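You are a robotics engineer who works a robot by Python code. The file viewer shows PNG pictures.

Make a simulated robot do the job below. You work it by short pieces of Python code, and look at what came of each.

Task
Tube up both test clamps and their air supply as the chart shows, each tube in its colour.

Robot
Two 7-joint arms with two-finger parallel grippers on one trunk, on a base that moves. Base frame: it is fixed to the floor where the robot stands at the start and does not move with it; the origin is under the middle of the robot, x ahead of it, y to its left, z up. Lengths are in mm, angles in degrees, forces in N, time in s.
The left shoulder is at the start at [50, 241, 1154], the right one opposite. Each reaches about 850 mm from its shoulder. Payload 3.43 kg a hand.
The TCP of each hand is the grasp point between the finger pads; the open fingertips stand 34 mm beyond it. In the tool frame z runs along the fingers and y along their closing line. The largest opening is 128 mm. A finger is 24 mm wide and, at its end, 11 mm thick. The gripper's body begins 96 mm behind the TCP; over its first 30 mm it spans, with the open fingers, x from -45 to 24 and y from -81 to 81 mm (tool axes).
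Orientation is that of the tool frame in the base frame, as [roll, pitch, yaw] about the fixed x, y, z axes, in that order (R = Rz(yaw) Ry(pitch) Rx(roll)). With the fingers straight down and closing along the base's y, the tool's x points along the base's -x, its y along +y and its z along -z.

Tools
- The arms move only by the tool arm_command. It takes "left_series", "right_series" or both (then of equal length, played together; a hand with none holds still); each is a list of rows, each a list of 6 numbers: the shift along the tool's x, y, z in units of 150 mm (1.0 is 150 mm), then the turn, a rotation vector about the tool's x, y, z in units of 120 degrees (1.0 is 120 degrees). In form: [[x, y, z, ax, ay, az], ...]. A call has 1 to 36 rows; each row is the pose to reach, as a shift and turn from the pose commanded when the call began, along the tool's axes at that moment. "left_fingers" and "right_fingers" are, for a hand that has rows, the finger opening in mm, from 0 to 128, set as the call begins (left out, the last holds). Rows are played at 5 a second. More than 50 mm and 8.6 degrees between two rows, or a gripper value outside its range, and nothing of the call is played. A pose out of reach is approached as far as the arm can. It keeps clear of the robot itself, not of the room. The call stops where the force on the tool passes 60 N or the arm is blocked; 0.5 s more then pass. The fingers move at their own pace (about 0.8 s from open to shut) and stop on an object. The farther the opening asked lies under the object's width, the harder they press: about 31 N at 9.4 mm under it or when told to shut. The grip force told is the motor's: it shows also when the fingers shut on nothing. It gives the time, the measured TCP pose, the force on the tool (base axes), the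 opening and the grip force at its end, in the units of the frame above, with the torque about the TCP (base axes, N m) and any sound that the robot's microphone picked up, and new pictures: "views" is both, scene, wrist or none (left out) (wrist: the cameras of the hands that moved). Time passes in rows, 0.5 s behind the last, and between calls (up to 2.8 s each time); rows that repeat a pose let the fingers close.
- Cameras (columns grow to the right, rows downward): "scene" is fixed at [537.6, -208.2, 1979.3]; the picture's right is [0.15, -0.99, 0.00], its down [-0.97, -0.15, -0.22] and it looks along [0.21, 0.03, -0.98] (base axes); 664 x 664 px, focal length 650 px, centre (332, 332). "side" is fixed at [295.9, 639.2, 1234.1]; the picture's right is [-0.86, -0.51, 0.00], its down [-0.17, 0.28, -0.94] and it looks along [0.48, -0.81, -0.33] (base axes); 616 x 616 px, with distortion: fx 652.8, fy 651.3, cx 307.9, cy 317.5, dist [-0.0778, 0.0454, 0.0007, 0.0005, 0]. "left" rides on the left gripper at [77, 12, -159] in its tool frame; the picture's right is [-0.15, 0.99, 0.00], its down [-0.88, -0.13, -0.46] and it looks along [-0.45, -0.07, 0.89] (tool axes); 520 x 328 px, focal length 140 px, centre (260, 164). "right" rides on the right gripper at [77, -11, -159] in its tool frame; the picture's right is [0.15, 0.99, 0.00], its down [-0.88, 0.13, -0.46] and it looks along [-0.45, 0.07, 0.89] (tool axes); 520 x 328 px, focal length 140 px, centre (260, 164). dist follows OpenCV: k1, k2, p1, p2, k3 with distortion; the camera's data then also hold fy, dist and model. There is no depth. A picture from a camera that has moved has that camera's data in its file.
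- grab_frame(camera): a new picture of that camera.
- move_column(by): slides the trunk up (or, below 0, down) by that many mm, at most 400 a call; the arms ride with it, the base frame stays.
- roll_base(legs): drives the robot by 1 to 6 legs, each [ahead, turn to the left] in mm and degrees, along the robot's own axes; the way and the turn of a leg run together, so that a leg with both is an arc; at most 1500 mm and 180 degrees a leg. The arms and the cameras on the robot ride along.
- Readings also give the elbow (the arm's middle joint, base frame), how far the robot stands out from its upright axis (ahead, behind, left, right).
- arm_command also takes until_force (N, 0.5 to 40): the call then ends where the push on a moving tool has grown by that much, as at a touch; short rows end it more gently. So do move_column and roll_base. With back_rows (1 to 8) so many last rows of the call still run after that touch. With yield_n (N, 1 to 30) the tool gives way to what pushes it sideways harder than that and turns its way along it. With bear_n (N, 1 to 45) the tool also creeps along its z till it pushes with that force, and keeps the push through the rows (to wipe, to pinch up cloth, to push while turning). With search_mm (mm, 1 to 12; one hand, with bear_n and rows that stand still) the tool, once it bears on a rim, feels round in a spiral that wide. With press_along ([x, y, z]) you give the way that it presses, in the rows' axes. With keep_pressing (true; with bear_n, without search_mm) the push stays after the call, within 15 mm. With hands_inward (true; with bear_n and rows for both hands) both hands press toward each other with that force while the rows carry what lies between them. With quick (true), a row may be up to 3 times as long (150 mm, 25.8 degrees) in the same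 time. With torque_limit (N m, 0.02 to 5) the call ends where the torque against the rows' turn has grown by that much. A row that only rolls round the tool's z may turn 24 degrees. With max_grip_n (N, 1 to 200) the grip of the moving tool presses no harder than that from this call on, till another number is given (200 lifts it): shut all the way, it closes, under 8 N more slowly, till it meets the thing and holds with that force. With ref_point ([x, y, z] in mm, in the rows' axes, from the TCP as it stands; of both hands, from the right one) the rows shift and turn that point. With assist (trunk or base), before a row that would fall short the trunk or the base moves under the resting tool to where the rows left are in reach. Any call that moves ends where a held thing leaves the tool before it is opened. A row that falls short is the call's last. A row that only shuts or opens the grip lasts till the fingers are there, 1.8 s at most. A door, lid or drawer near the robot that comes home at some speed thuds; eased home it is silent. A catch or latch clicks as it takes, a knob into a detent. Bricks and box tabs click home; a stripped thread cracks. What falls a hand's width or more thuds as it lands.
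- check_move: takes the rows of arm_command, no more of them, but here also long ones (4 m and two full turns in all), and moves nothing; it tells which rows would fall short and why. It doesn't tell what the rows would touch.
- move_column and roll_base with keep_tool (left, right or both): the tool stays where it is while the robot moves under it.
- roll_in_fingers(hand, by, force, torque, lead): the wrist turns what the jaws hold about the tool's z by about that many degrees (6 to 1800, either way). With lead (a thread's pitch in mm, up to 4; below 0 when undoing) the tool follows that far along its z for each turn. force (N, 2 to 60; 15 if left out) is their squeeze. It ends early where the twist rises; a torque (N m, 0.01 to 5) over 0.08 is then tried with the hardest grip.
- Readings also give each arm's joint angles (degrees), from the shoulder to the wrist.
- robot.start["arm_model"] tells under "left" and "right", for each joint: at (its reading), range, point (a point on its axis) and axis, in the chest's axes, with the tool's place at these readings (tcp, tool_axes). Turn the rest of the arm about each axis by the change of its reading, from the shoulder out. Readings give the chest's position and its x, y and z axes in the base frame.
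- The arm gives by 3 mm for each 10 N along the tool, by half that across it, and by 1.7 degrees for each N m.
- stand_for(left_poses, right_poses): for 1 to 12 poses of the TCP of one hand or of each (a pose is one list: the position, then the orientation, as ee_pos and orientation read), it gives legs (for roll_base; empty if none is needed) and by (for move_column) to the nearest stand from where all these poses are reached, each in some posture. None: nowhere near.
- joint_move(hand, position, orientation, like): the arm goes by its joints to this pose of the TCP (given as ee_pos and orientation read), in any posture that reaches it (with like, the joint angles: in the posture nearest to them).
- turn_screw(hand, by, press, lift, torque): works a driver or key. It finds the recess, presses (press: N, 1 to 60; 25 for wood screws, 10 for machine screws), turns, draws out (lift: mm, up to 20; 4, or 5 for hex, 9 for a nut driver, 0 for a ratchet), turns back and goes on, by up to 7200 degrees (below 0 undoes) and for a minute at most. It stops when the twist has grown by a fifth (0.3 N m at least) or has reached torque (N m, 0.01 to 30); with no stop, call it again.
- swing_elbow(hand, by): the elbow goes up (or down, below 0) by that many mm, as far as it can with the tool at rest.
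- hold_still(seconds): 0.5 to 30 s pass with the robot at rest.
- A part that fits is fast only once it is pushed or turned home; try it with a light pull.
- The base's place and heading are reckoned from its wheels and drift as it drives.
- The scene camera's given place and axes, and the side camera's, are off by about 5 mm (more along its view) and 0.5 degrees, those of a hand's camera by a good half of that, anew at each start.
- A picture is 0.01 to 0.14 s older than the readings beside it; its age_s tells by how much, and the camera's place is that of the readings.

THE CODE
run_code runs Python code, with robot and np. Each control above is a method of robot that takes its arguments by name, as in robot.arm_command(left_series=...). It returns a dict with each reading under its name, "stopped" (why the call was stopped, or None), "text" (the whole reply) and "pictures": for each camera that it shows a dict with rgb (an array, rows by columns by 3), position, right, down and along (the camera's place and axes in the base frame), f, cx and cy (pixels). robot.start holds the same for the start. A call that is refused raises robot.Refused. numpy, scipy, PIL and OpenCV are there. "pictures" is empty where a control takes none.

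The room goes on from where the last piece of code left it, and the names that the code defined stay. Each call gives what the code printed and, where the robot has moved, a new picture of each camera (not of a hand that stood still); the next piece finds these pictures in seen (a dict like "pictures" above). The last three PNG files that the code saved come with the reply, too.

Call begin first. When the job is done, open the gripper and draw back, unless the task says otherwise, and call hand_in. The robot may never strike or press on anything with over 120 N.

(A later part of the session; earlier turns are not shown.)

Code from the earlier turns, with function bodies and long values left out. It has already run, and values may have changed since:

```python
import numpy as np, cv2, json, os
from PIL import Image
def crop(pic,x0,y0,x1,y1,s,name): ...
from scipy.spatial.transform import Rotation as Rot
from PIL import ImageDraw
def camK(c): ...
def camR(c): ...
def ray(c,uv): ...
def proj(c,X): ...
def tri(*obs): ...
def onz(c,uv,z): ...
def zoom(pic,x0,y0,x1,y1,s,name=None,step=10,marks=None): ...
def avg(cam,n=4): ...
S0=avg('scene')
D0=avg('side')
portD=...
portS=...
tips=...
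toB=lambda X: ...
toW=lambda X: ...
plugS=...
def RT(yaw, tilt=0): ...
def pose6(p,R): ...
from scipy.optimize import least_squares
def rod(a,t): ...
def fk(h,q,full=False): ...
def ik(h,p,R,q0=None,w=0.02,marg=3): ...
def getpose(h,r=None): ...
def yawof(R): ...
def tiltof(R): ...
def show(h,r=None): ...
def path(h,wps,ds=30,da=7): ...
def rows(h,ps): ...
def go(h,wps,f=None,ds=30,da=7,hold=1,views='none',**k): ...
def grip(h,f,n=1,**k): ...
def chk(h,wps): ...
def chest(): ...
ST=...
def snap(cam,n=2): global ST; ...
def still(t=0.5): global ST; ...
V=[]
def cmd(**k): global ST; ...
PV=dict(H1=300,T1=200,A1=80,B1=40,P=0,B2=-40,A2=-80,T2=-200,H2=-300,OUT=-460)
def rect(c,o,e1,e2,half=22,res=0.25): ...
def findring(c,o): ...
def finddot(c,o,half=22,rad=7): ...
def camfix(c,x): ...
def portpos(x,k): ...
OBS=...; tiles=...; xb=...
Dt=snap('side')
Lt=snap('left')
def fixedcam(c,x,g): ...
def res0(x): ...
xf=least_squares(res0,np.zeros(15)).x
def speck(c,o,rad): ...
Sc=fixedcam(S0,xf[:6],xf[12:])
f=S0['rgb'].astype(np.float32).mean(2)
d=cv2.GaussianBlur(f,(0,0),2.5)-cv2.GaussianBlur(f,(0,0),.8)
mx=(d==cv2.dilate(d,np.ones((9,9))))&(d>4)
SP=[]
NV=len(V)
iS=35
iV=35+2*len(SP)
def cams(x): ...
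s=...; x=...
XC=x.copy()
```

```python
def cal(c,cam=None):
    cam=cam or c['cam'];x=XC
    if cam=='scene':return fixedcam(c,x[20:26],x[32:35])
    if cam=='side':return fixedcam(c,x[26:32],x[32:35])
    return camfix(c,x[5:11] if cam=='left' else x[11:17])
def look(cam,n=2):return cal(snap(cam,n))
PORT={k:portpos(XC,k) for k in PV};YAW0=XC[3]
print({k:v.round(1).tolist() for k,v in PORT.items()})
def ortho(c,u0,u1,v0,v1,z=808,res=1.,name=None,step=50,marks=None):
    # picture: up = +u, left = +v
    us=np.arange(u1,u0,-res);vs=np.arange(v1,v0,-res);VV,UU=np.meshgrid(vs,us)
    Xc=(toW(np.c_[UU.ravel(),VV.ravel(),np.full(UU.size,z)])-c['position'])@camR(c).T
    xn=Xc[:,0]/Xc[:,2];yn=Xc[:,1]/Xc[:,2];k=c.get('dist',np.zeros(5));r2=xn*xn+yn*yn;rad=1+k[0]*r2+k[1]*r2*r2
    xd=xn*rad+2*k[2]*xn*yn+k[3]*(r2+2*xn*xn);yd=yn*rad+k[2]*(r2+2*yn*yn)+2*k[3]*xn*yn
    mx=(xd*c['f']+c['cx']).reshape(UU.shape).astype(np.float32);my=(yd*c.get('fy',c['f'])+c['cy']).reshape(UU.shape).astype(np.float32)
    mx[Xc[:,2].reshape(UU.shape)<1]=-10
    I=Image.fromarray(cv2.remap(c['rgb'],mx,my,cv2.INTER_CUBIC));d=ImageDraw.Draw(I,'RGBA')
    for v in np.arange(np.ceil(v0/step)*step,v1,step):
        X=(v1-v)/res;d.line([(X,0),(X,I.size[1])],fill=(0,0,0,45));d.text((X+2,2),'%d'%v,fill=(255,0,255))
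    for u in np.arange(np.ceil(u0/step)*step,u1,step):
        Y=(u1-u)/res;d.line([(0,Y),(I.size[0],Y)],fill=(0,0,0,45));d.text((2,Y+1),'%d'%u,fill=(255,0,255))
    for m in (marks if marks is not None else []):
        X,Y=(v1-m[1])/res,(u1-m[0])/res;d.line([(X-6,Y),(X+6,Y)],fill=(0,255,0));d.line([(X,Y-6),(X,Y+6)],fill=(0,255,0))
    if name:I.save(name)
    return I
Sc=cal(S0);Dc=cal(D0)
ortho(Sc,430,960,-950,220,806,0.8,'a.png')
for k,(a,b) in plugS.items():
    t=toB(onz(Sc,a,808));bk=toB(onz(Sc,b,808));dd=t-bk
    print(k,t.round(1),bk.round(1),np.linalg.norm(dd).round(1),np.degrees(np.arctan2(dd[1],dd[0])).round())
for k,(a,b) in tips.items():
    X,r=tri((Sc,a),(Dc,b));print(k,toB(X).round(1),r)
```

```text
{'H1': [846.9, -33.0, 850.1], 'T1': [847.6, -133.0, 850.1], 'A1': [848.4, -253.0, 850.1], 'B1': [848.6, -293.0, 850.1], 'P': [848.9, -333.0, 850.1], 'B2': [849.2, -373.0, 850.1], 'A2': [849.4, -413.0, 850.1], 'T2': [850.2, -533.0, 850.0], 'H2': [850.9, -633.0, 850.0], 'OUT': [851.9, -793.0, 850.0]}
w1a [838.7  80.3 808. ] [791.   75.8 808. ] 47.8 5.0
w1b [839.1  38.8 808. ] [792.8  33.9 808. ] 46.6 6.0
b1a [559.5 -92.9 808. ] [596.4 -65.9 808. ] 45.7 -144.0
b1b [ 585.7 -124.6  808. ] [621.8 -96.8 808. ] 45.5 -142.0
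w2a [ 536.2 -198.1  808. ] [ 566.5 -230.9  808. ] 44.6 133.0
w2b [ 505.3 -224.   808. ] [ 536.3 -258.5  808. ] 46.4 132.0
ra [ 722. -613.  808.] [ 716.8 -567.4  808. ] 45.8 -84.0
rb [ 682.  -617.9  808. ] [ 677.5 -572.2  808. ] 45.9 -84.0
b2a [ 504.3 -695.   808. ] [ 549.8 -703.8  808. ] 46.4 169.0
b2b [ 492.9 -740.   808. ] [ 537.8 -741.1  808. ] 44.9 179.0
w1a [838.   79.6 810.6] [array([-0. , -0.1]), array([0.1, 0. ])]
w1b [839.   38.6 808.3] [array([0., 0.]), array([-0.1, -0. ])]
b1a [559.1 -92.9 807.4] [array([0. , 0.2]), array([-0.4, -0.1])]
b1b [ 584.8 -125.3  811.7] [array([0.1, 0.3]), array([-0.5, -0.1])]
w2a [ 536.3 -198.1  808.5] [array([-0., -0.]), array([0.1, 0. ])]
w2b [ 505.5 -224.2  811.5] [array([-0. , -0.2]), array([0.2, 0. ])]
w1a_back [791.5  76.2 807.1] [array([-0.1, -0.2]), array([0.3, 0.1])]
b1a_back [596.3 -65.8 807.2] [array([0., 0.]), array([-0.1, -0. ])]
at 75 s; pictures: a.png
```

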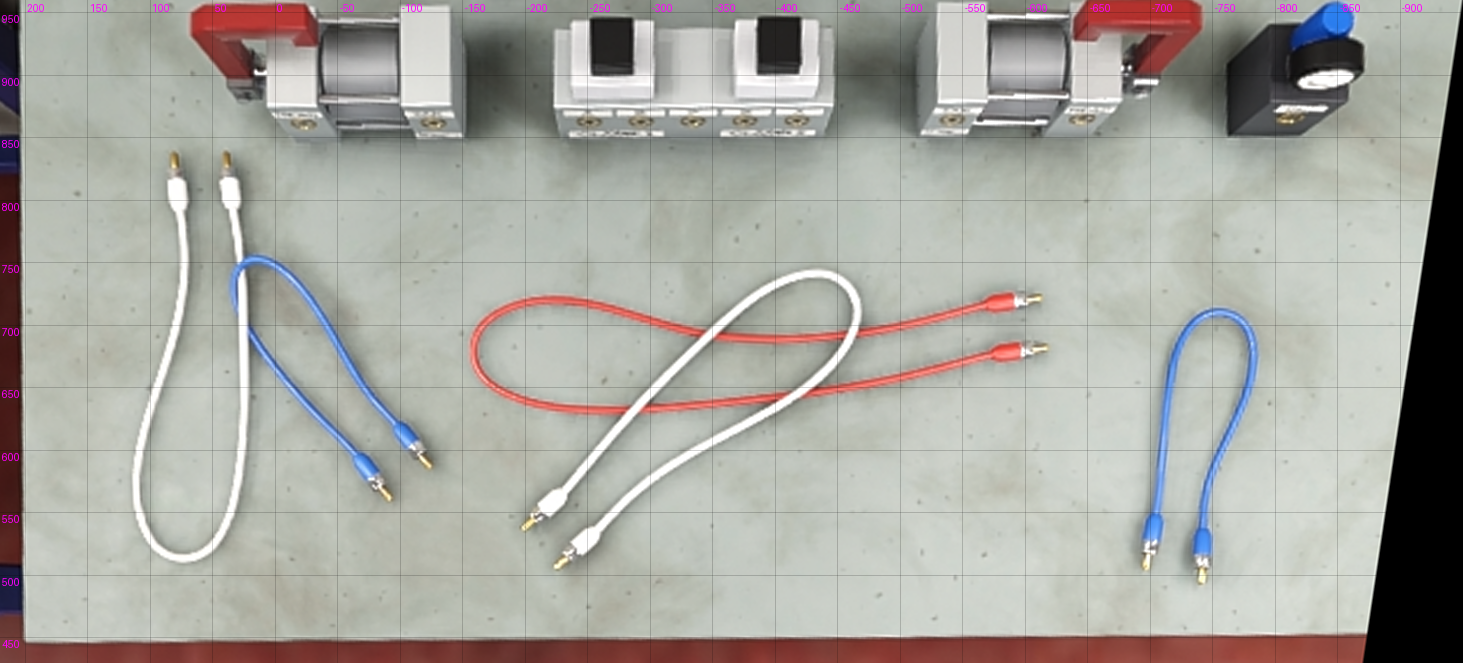

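```python
go('right',[([700,-800,950],RT(-45)),([709,-755,880],RT(-90))],f=36,hold=2)
go('right',([709,-755,850],RT(-90)),ds=10,hold=2);show('right')
c=look('right');ortho(c,600,780,-850,-660,803.5,0.25,'a.png',step=10,marks=[getpose('right')[0]])
```

```text
right p [ 707.4 -755.1  849.6] yaw -90.0 tilt 0.1 roll -0.0 F [-0.3 -0.1  0. ] w 36.1 g 0.1 q [81, 65, -93, 99, 84, -80, 124] stop None
at 79 s; pictures: scene, right, side, a.png
```

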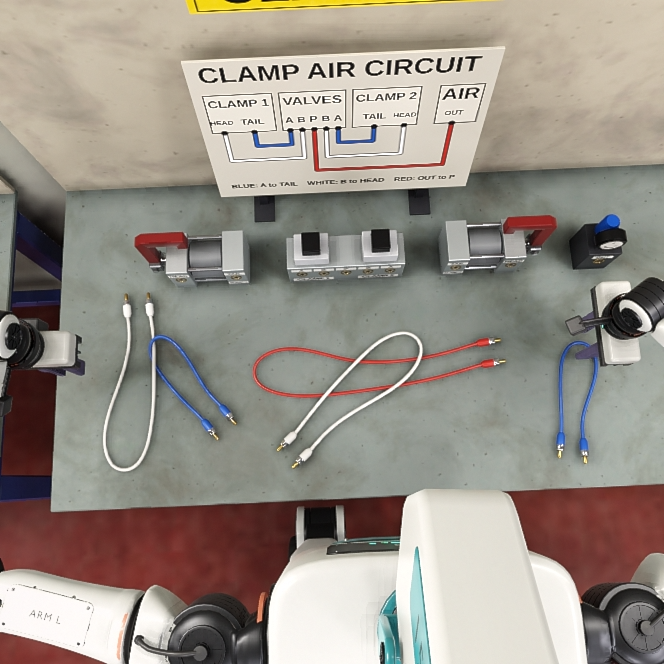

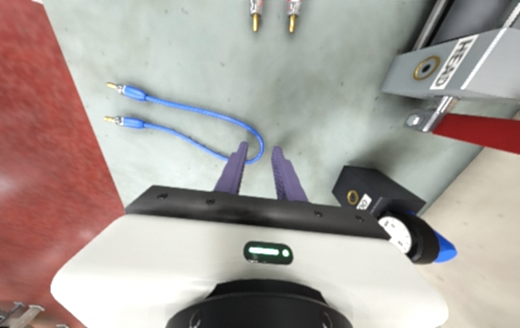

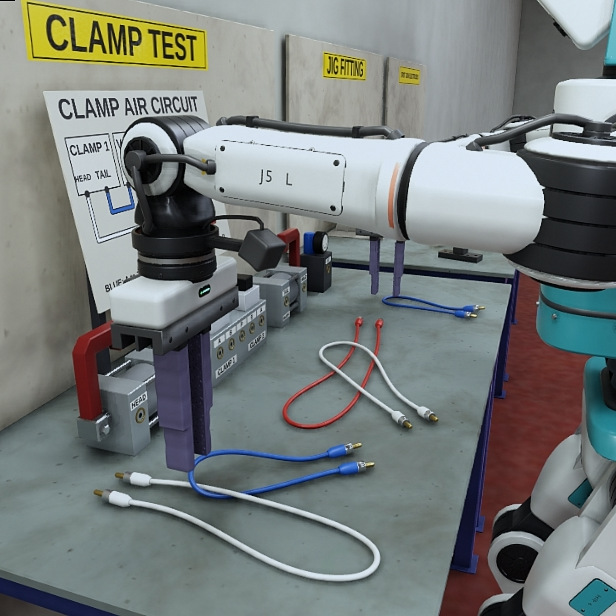

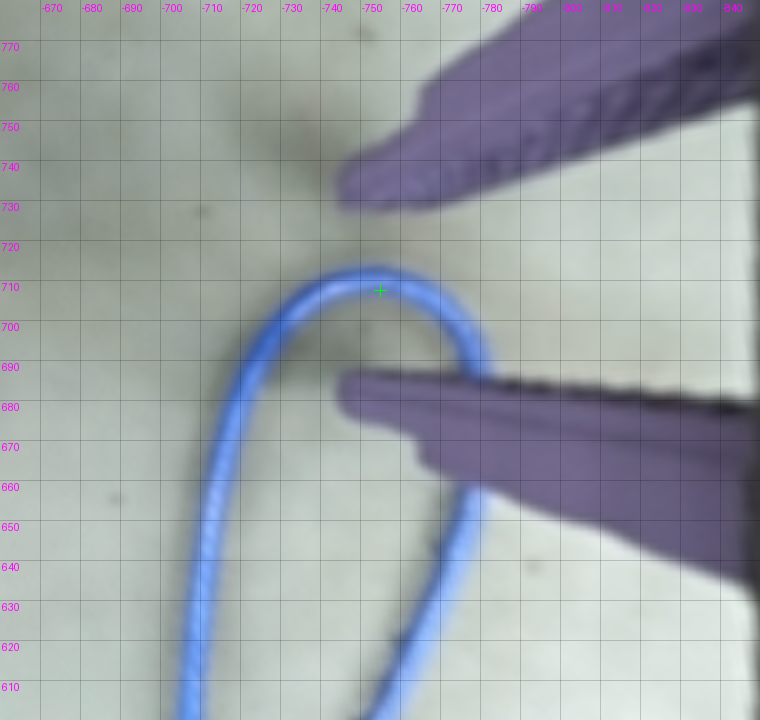

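```python
go('left',([600,170,1000],RT(20)))
go('right',([708.5,-753,834.6],RT(-90)),f=30,ds=3,until_force=3);show('right')
grip('right',0,n=6,max_grip_n=18);show('right')
go('right',([700,-753,915],RT(-90)),ds=12,hold=3);show('right')
zoom(snap('side'),340,200,520,340,7,'a.png')
```

```text
right p [ 708.2 -752.3  835.6] yaw -90.0 tilt 0.1 roll 0.1 F [-0.  -0.2 -1. ] w 30.3 g 0.0 q [80, 64, -94, 98, 84, -78, 125] stop None
right p [ 708.2 -752.3  835.5] yaw -90.0 tilt 0.1 roll 0.1 F [ 0.6 -0.3  0.5] w 5.4 g 20.2 q [80, 64, -94, 98, 84, -78, 125] stop None
right p [ 701.9 -750.3  913.9] yaw -90.0 tilt 0.1 roll 0.1 F [-0.5  0.6  0. ] w 5.4 g 19.4 q [86, 67, -88, 102, 88, -89, 126] stop None
at 87 s; pictures: scene, right, left, side, a.png
```

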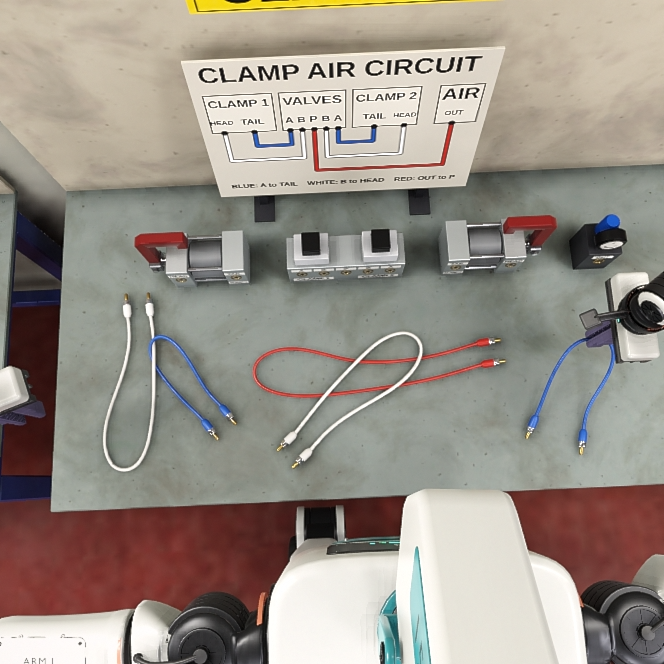

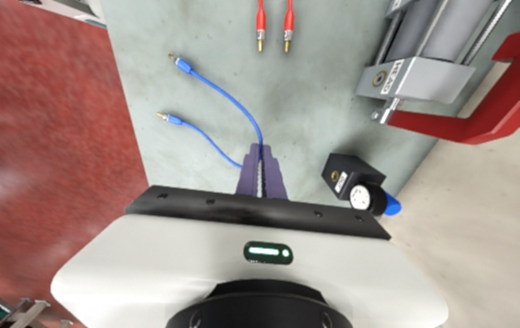

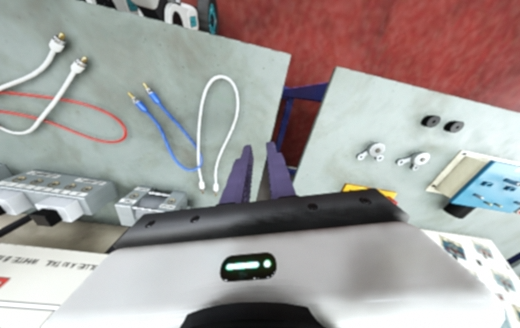

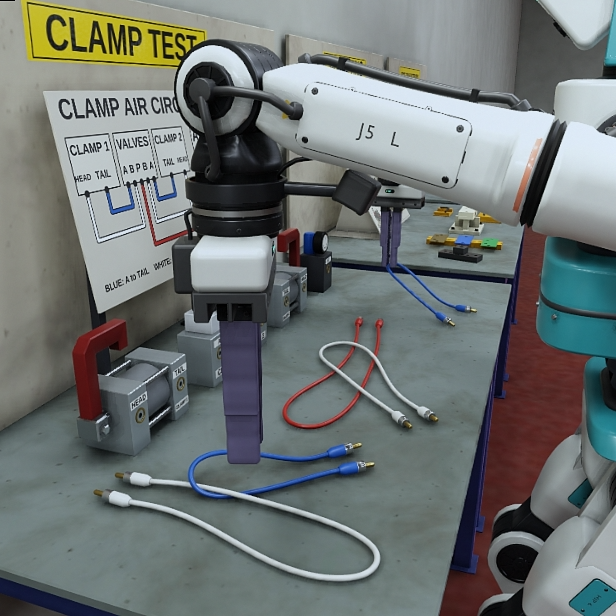

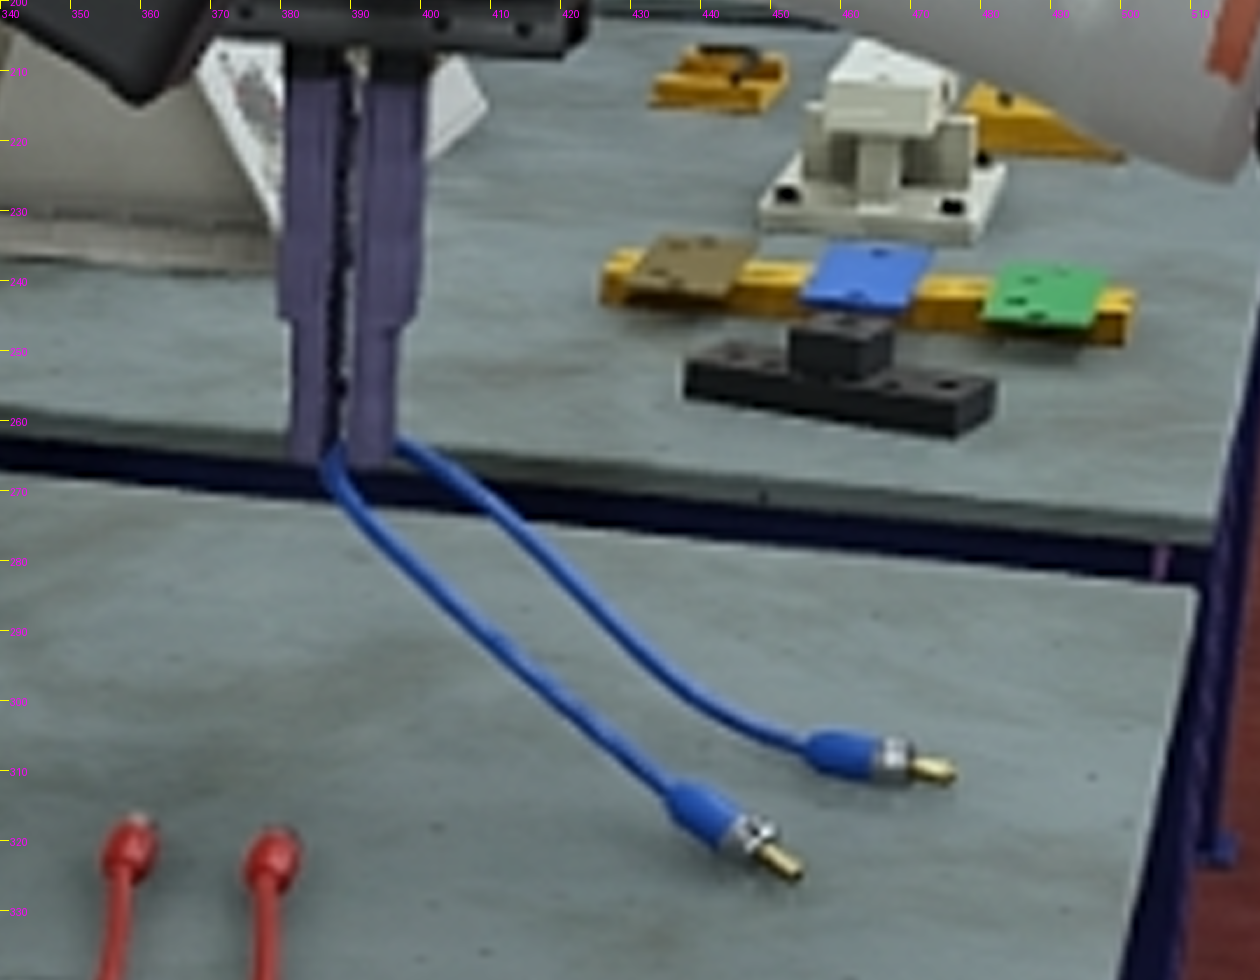

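```python
go('right',([660,-790,1070],RT(-90)),ds=15,hold=4);show('right')
zoom(snap('side'),340,140,520,340,5,'a.png')
```

```text
right p [ 658.3 -793.1 1070. ] yaw -90.0 tilt -0.4 roll -0.3 F [ 0.5  0.7 -0.8] w 5.4 g 20.1 q [100, 73, -76, 102, 99, -112, 122] stop None
at 92 s; pictures: scene, right, side, a.png
```

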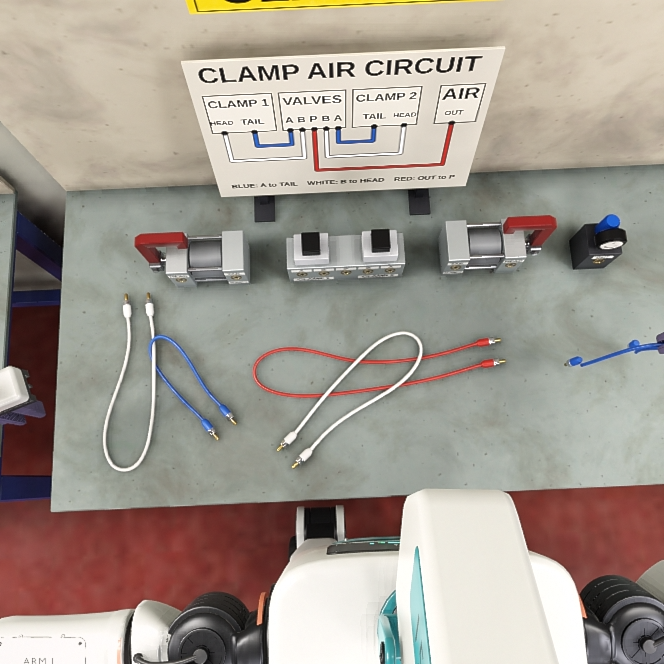

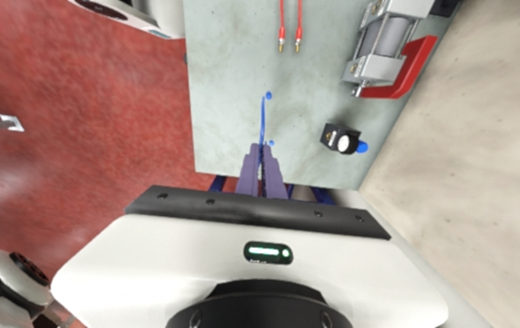

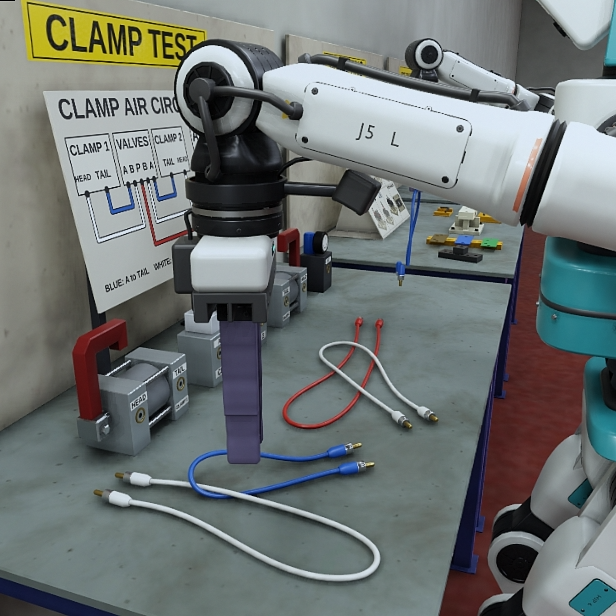

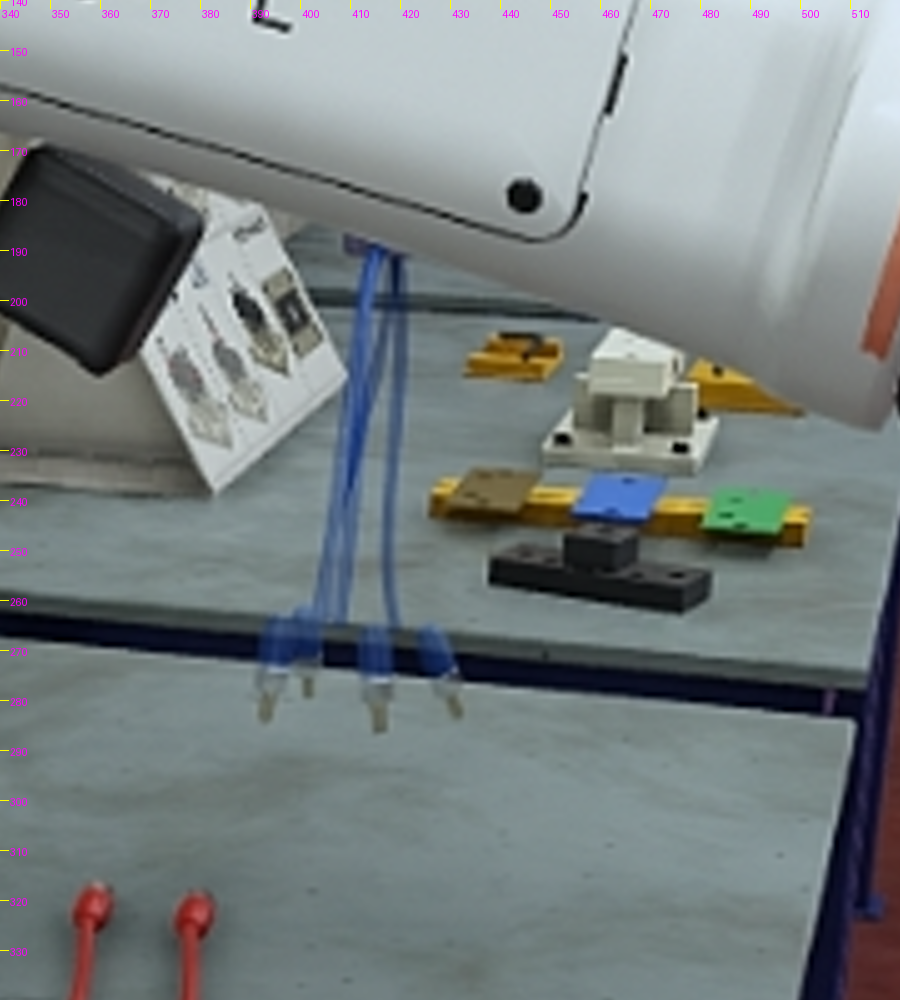

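```python
go('right',[([720,-850,1070],RT(0)),([770,-900,1070],RT(90))],ds=15,da=5,hold=4);show('right')
still(3)
wps=[([770,-900,1056],RT(90))]
for a in range(10,91,10):
    rad=np.radians(a);wps.append(([770-232*np.sin(rad),-900,836+214*np.cos(rad)],RT(90)))
go('right',wps[:6],ds=12,hold=1);show('right')
```

```text
right p [ 770.6 -901.2 1070.6] yaw 90.0 tilt 0.3 roll -0.1 F [-0.1  0.3  0. ] w 5.4 g 20.3 q [101, 57, -79, 57, 84, -110, -90] stop None
right p [ 593.3 -897.9  973.6] yaw 89.8 tilt 0.0 roll 0.4 F [-0.  -0.6  0.1] w 5.4 g 20.0 q [90, 95, -81, 107, 93, -98, -78] stop None
at 112 s; pictures: scene, right, side
```

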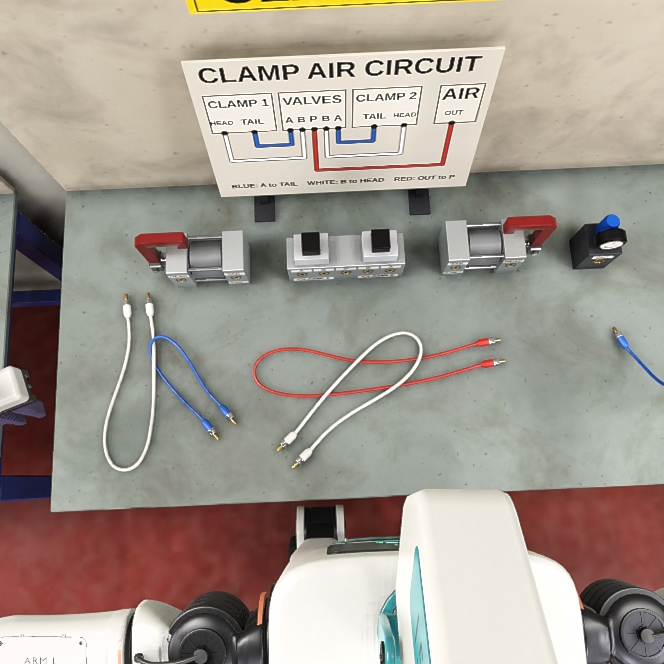

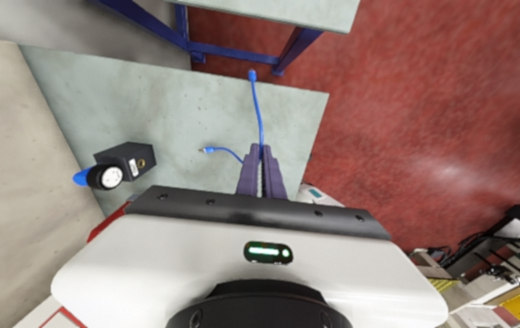

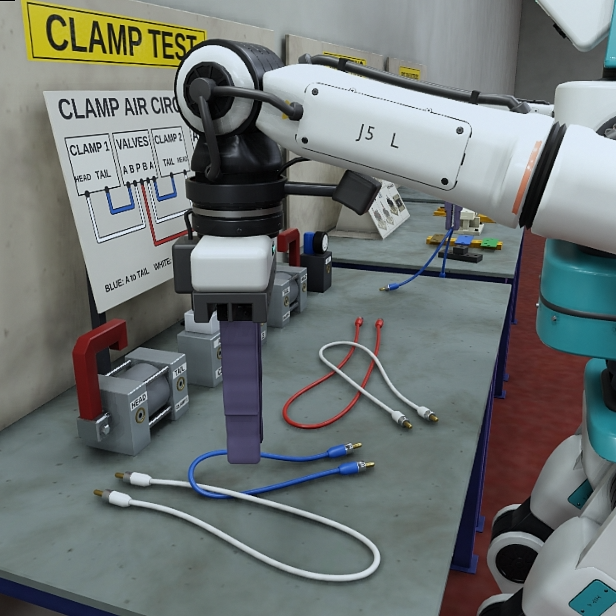

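```python
c=look('right');ortho(c,400,900,-1100,-600,800,0.7,'a.png',step=50,marks=[getpose('right')[0]])
zoom(c,160,40,340,200,6,'b.png')
```

```text
at 112 s; pictures: a.png, b.png
```

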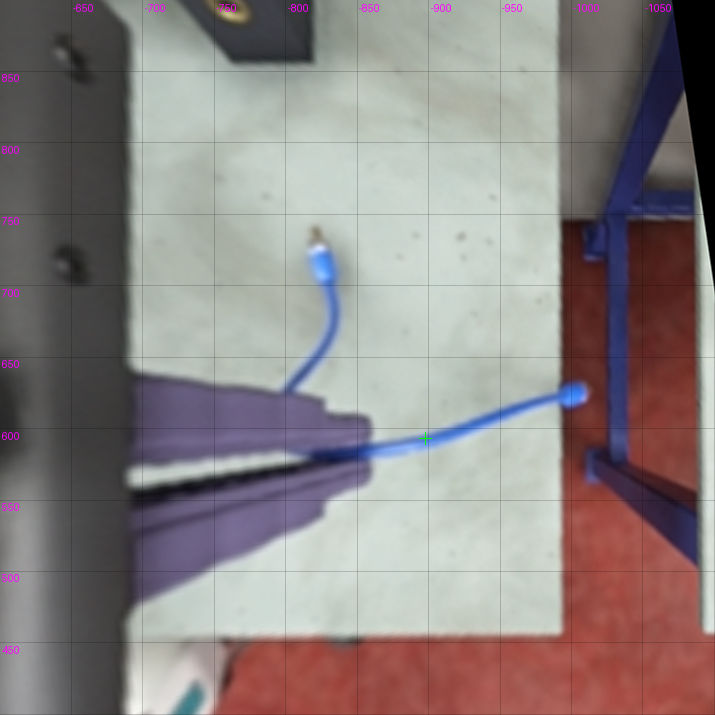

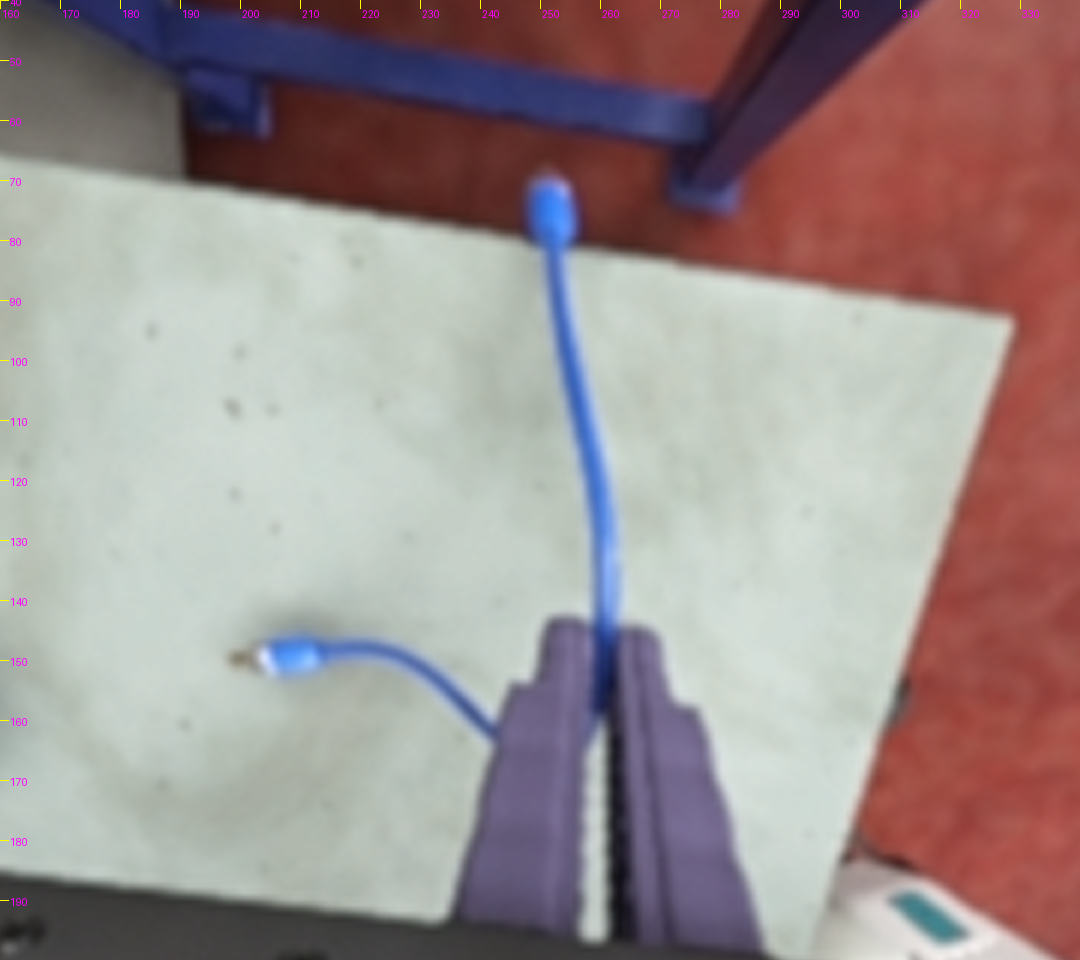

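```python
go('right',[([620,-915,1010],RT(90)),([680,-915,1085],RT(90)),([790,-850,1075],RT(90))],ds=10,hold=4);show('right')
still(4)
go('right',[([790,-850,1045],RT(90)),([740,-855,1030],RT(90)),([680,-865,1000],RT(90))],ds=8,hold=2);show('right')
c=look('right');ortho(c,400,900,-1100,-600,800,0.7,'a.png',step=50,marks=[getpose('right')[0]])
```

```text
right p [ 787.1 -850.4 1077.2] yaw 89.9 tilt 0.1 roll -0.1 F [ 0.4 -0.2 -0.4] w 5.4 g 20.6 q [102, 52, -79, 60, 86, -110, -83] stop None
right p [ 681.2 -865.5  999.2] yaw 89.9 tilt 0.1 roll -0.1 F [ 0.7 -0.  -0.1] w 5.4 g 20.4 q [92, 77, -80, 93, 91, -102, -74] stop None
at 129 s; pictures: scene, right, side, a.png
```

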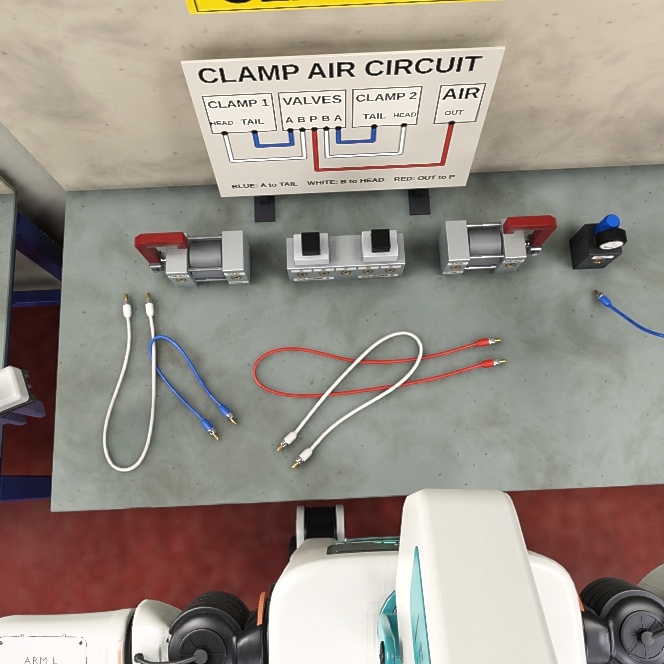

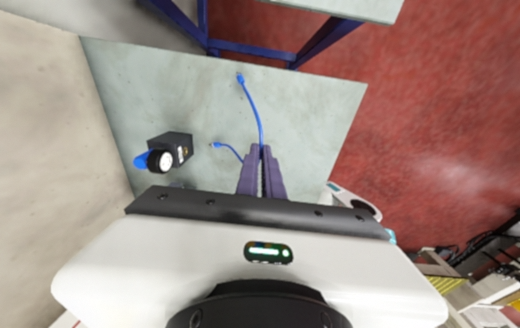

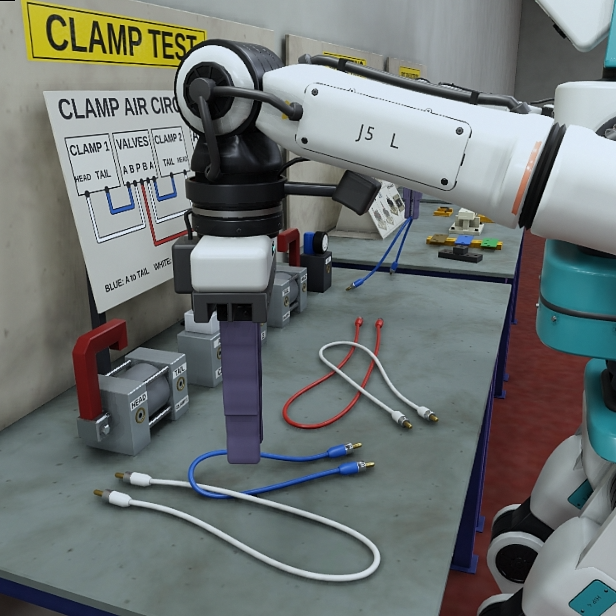

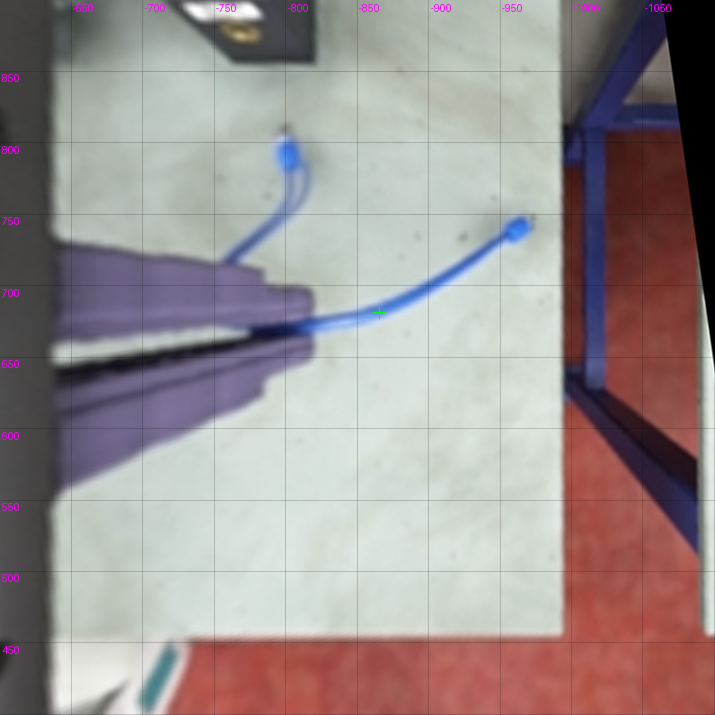

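```python
go('right',[([595,-865,955],RT(90)),([540,-872,895],RT(90)),([515,-890,837],RT(90))],ds=8,hold=2);show('right')
grip('right',26,n=4)
go('right',[([515,-890,900],RT(90)),([600,-860,960],RT(30))],ds=15,hold=1);show('right')
c=look('right');ortho(c,400,900,-1100,-600,805,0.7,'a.png',step=50,marks=[getpose('right')[0]])
```

```text
right p [ 514.7 -891.6  836.4] yaw 90.0 tilt -0.4 roll -0.1 F [ 0.  -0.3 -1.3] w 5.4 g 20.0 q [75, 107, -96, 119, 83, -70, -77] stop None
right p [ 600.4 -858.4  960.1] yaw 30.0 tilt -0.0 roll 0.1 F [-0.9 -0.3  0.5] w 26.5 g 0.1 q [79, 92, -73, 112, 93, -96, -10] stop None
at 140 s; pictures: scene, right, side, a.png
```

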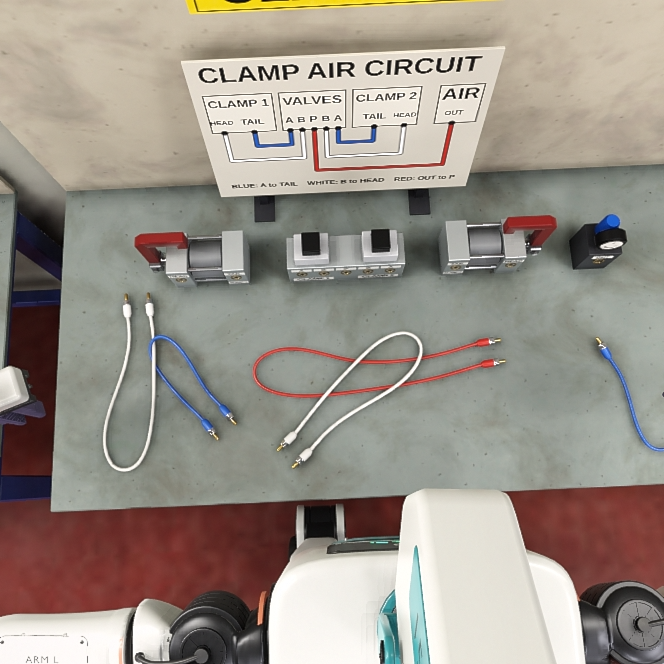

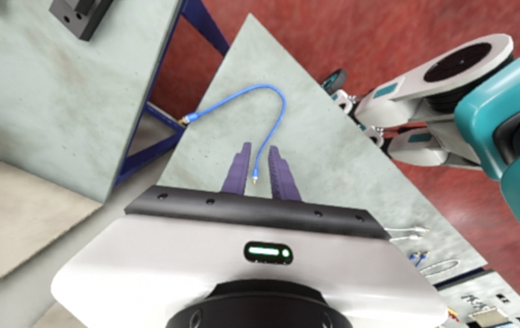

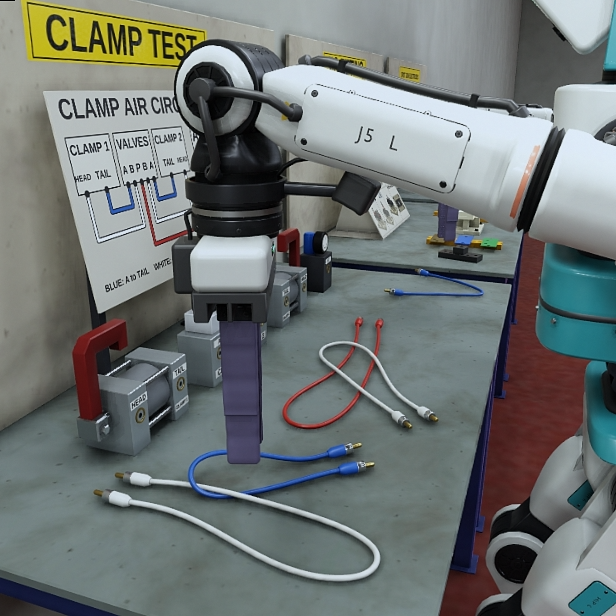

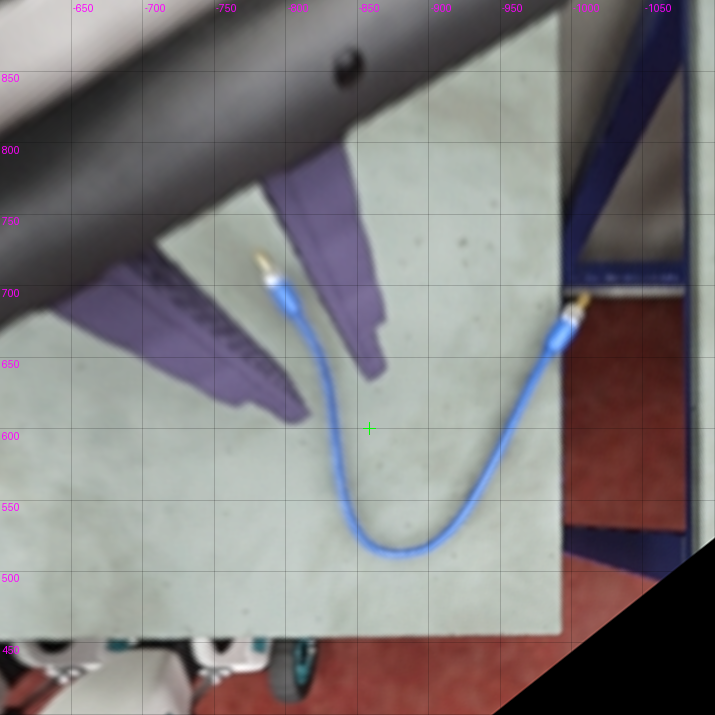

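```python
go('right',([668,-992,880],RT(-35)),f=40,hold=2);show('right')
c=look('right');ortho(c,590,740,-1070,-920,807,0.2,'a.png',step=10,marks=[getpose('right')[0]])
```

```text
right p [ 668.6 -993.1  878.9] yaw -35.1 tilt -0.3 roll 0.2 F [-0.  -0.1  0.7] w 40.6 g 0.0 q [72, 80, -78, 72, 89, -84, 27] stop None
at 143 s; pictures: scene, right, side, a.png
```

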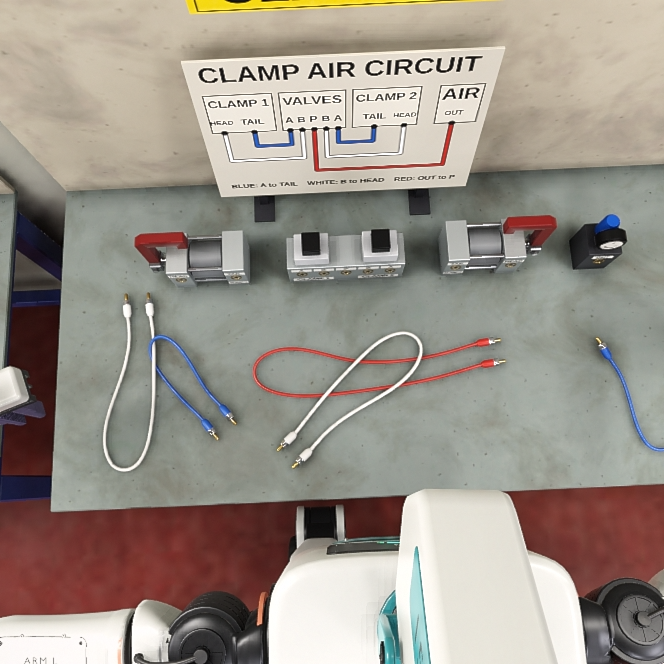

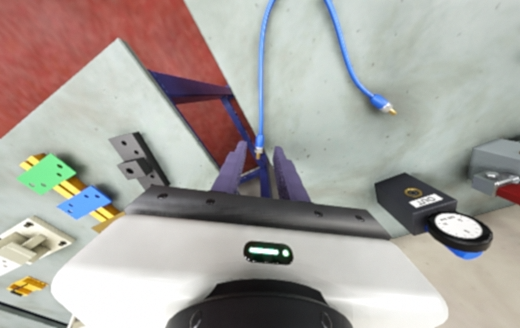

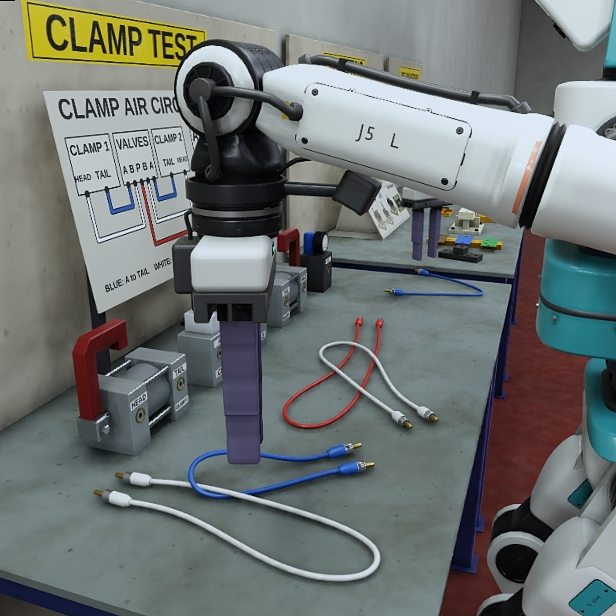

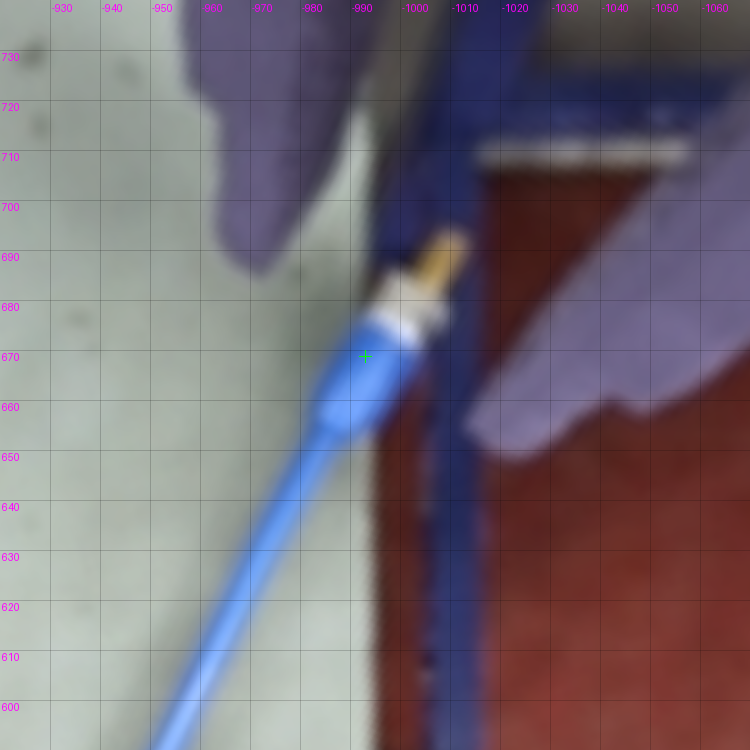

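```python
go('right',([665,-993.5,848],RT(-33)),f=36,ds=10,hold=1)
go('right',([665,-993.5,835],RT(-33)),ds=3,until_force=3);show('right')
grip('right',0,n=6,max_grip_n=200);show('right')
go('right',[([665,-990,865],RT(-33)),([690,-925,865],RT(0))],ds=10,hold=2);show('right')
c=look('right');zoom(c,230,120,290,190,14,'a.png',step=5);zoom(snap('side'),390,235,440,285,16,'b.png',step=5)
go('right',([690,-925,836],RT(0)),ds=6,hold=1);grip('right',30,n=3);go('right',([690,-925,940],RT(0)));show('right')
```

```text
right p [ 663.8 -992.3  835.9] yaw -33.2 tilt -0.1 roll -0.2 F [-0.2 -0.4  0.1] w 36.1 g 0.1 q [67, 79, -79, 72, 90, -78, 25] stop None
right p [ 664.2 -990.9  835.3] yaw -33.3 tilt -0.1 roll -0.2 F [0.7 0.2 0.6] w 13.0 g 31.3 q [67, 79, -79, 72, 90, -78, 26] stop None
right p [ 691.8 -926.6  866.7] yaw -0.1 tilt 0.1 roll 0.0 F [-0.7  0.2  0.1] w 13.0 g 30.7 q [74, 77, -82, 81, 88, -83, 4] stop None
right p [ 692.1 -923.5  940. ] yaw 0.5 tilt 0.1 roll -0.1 F [ 0.3 -0.1 -0.1] w 29.8 g 0.0 q [80, 77, -75, 82, 87, -95, 4] stop None
at 155 s; pictures: scene, right, side, a.png, b.png
```

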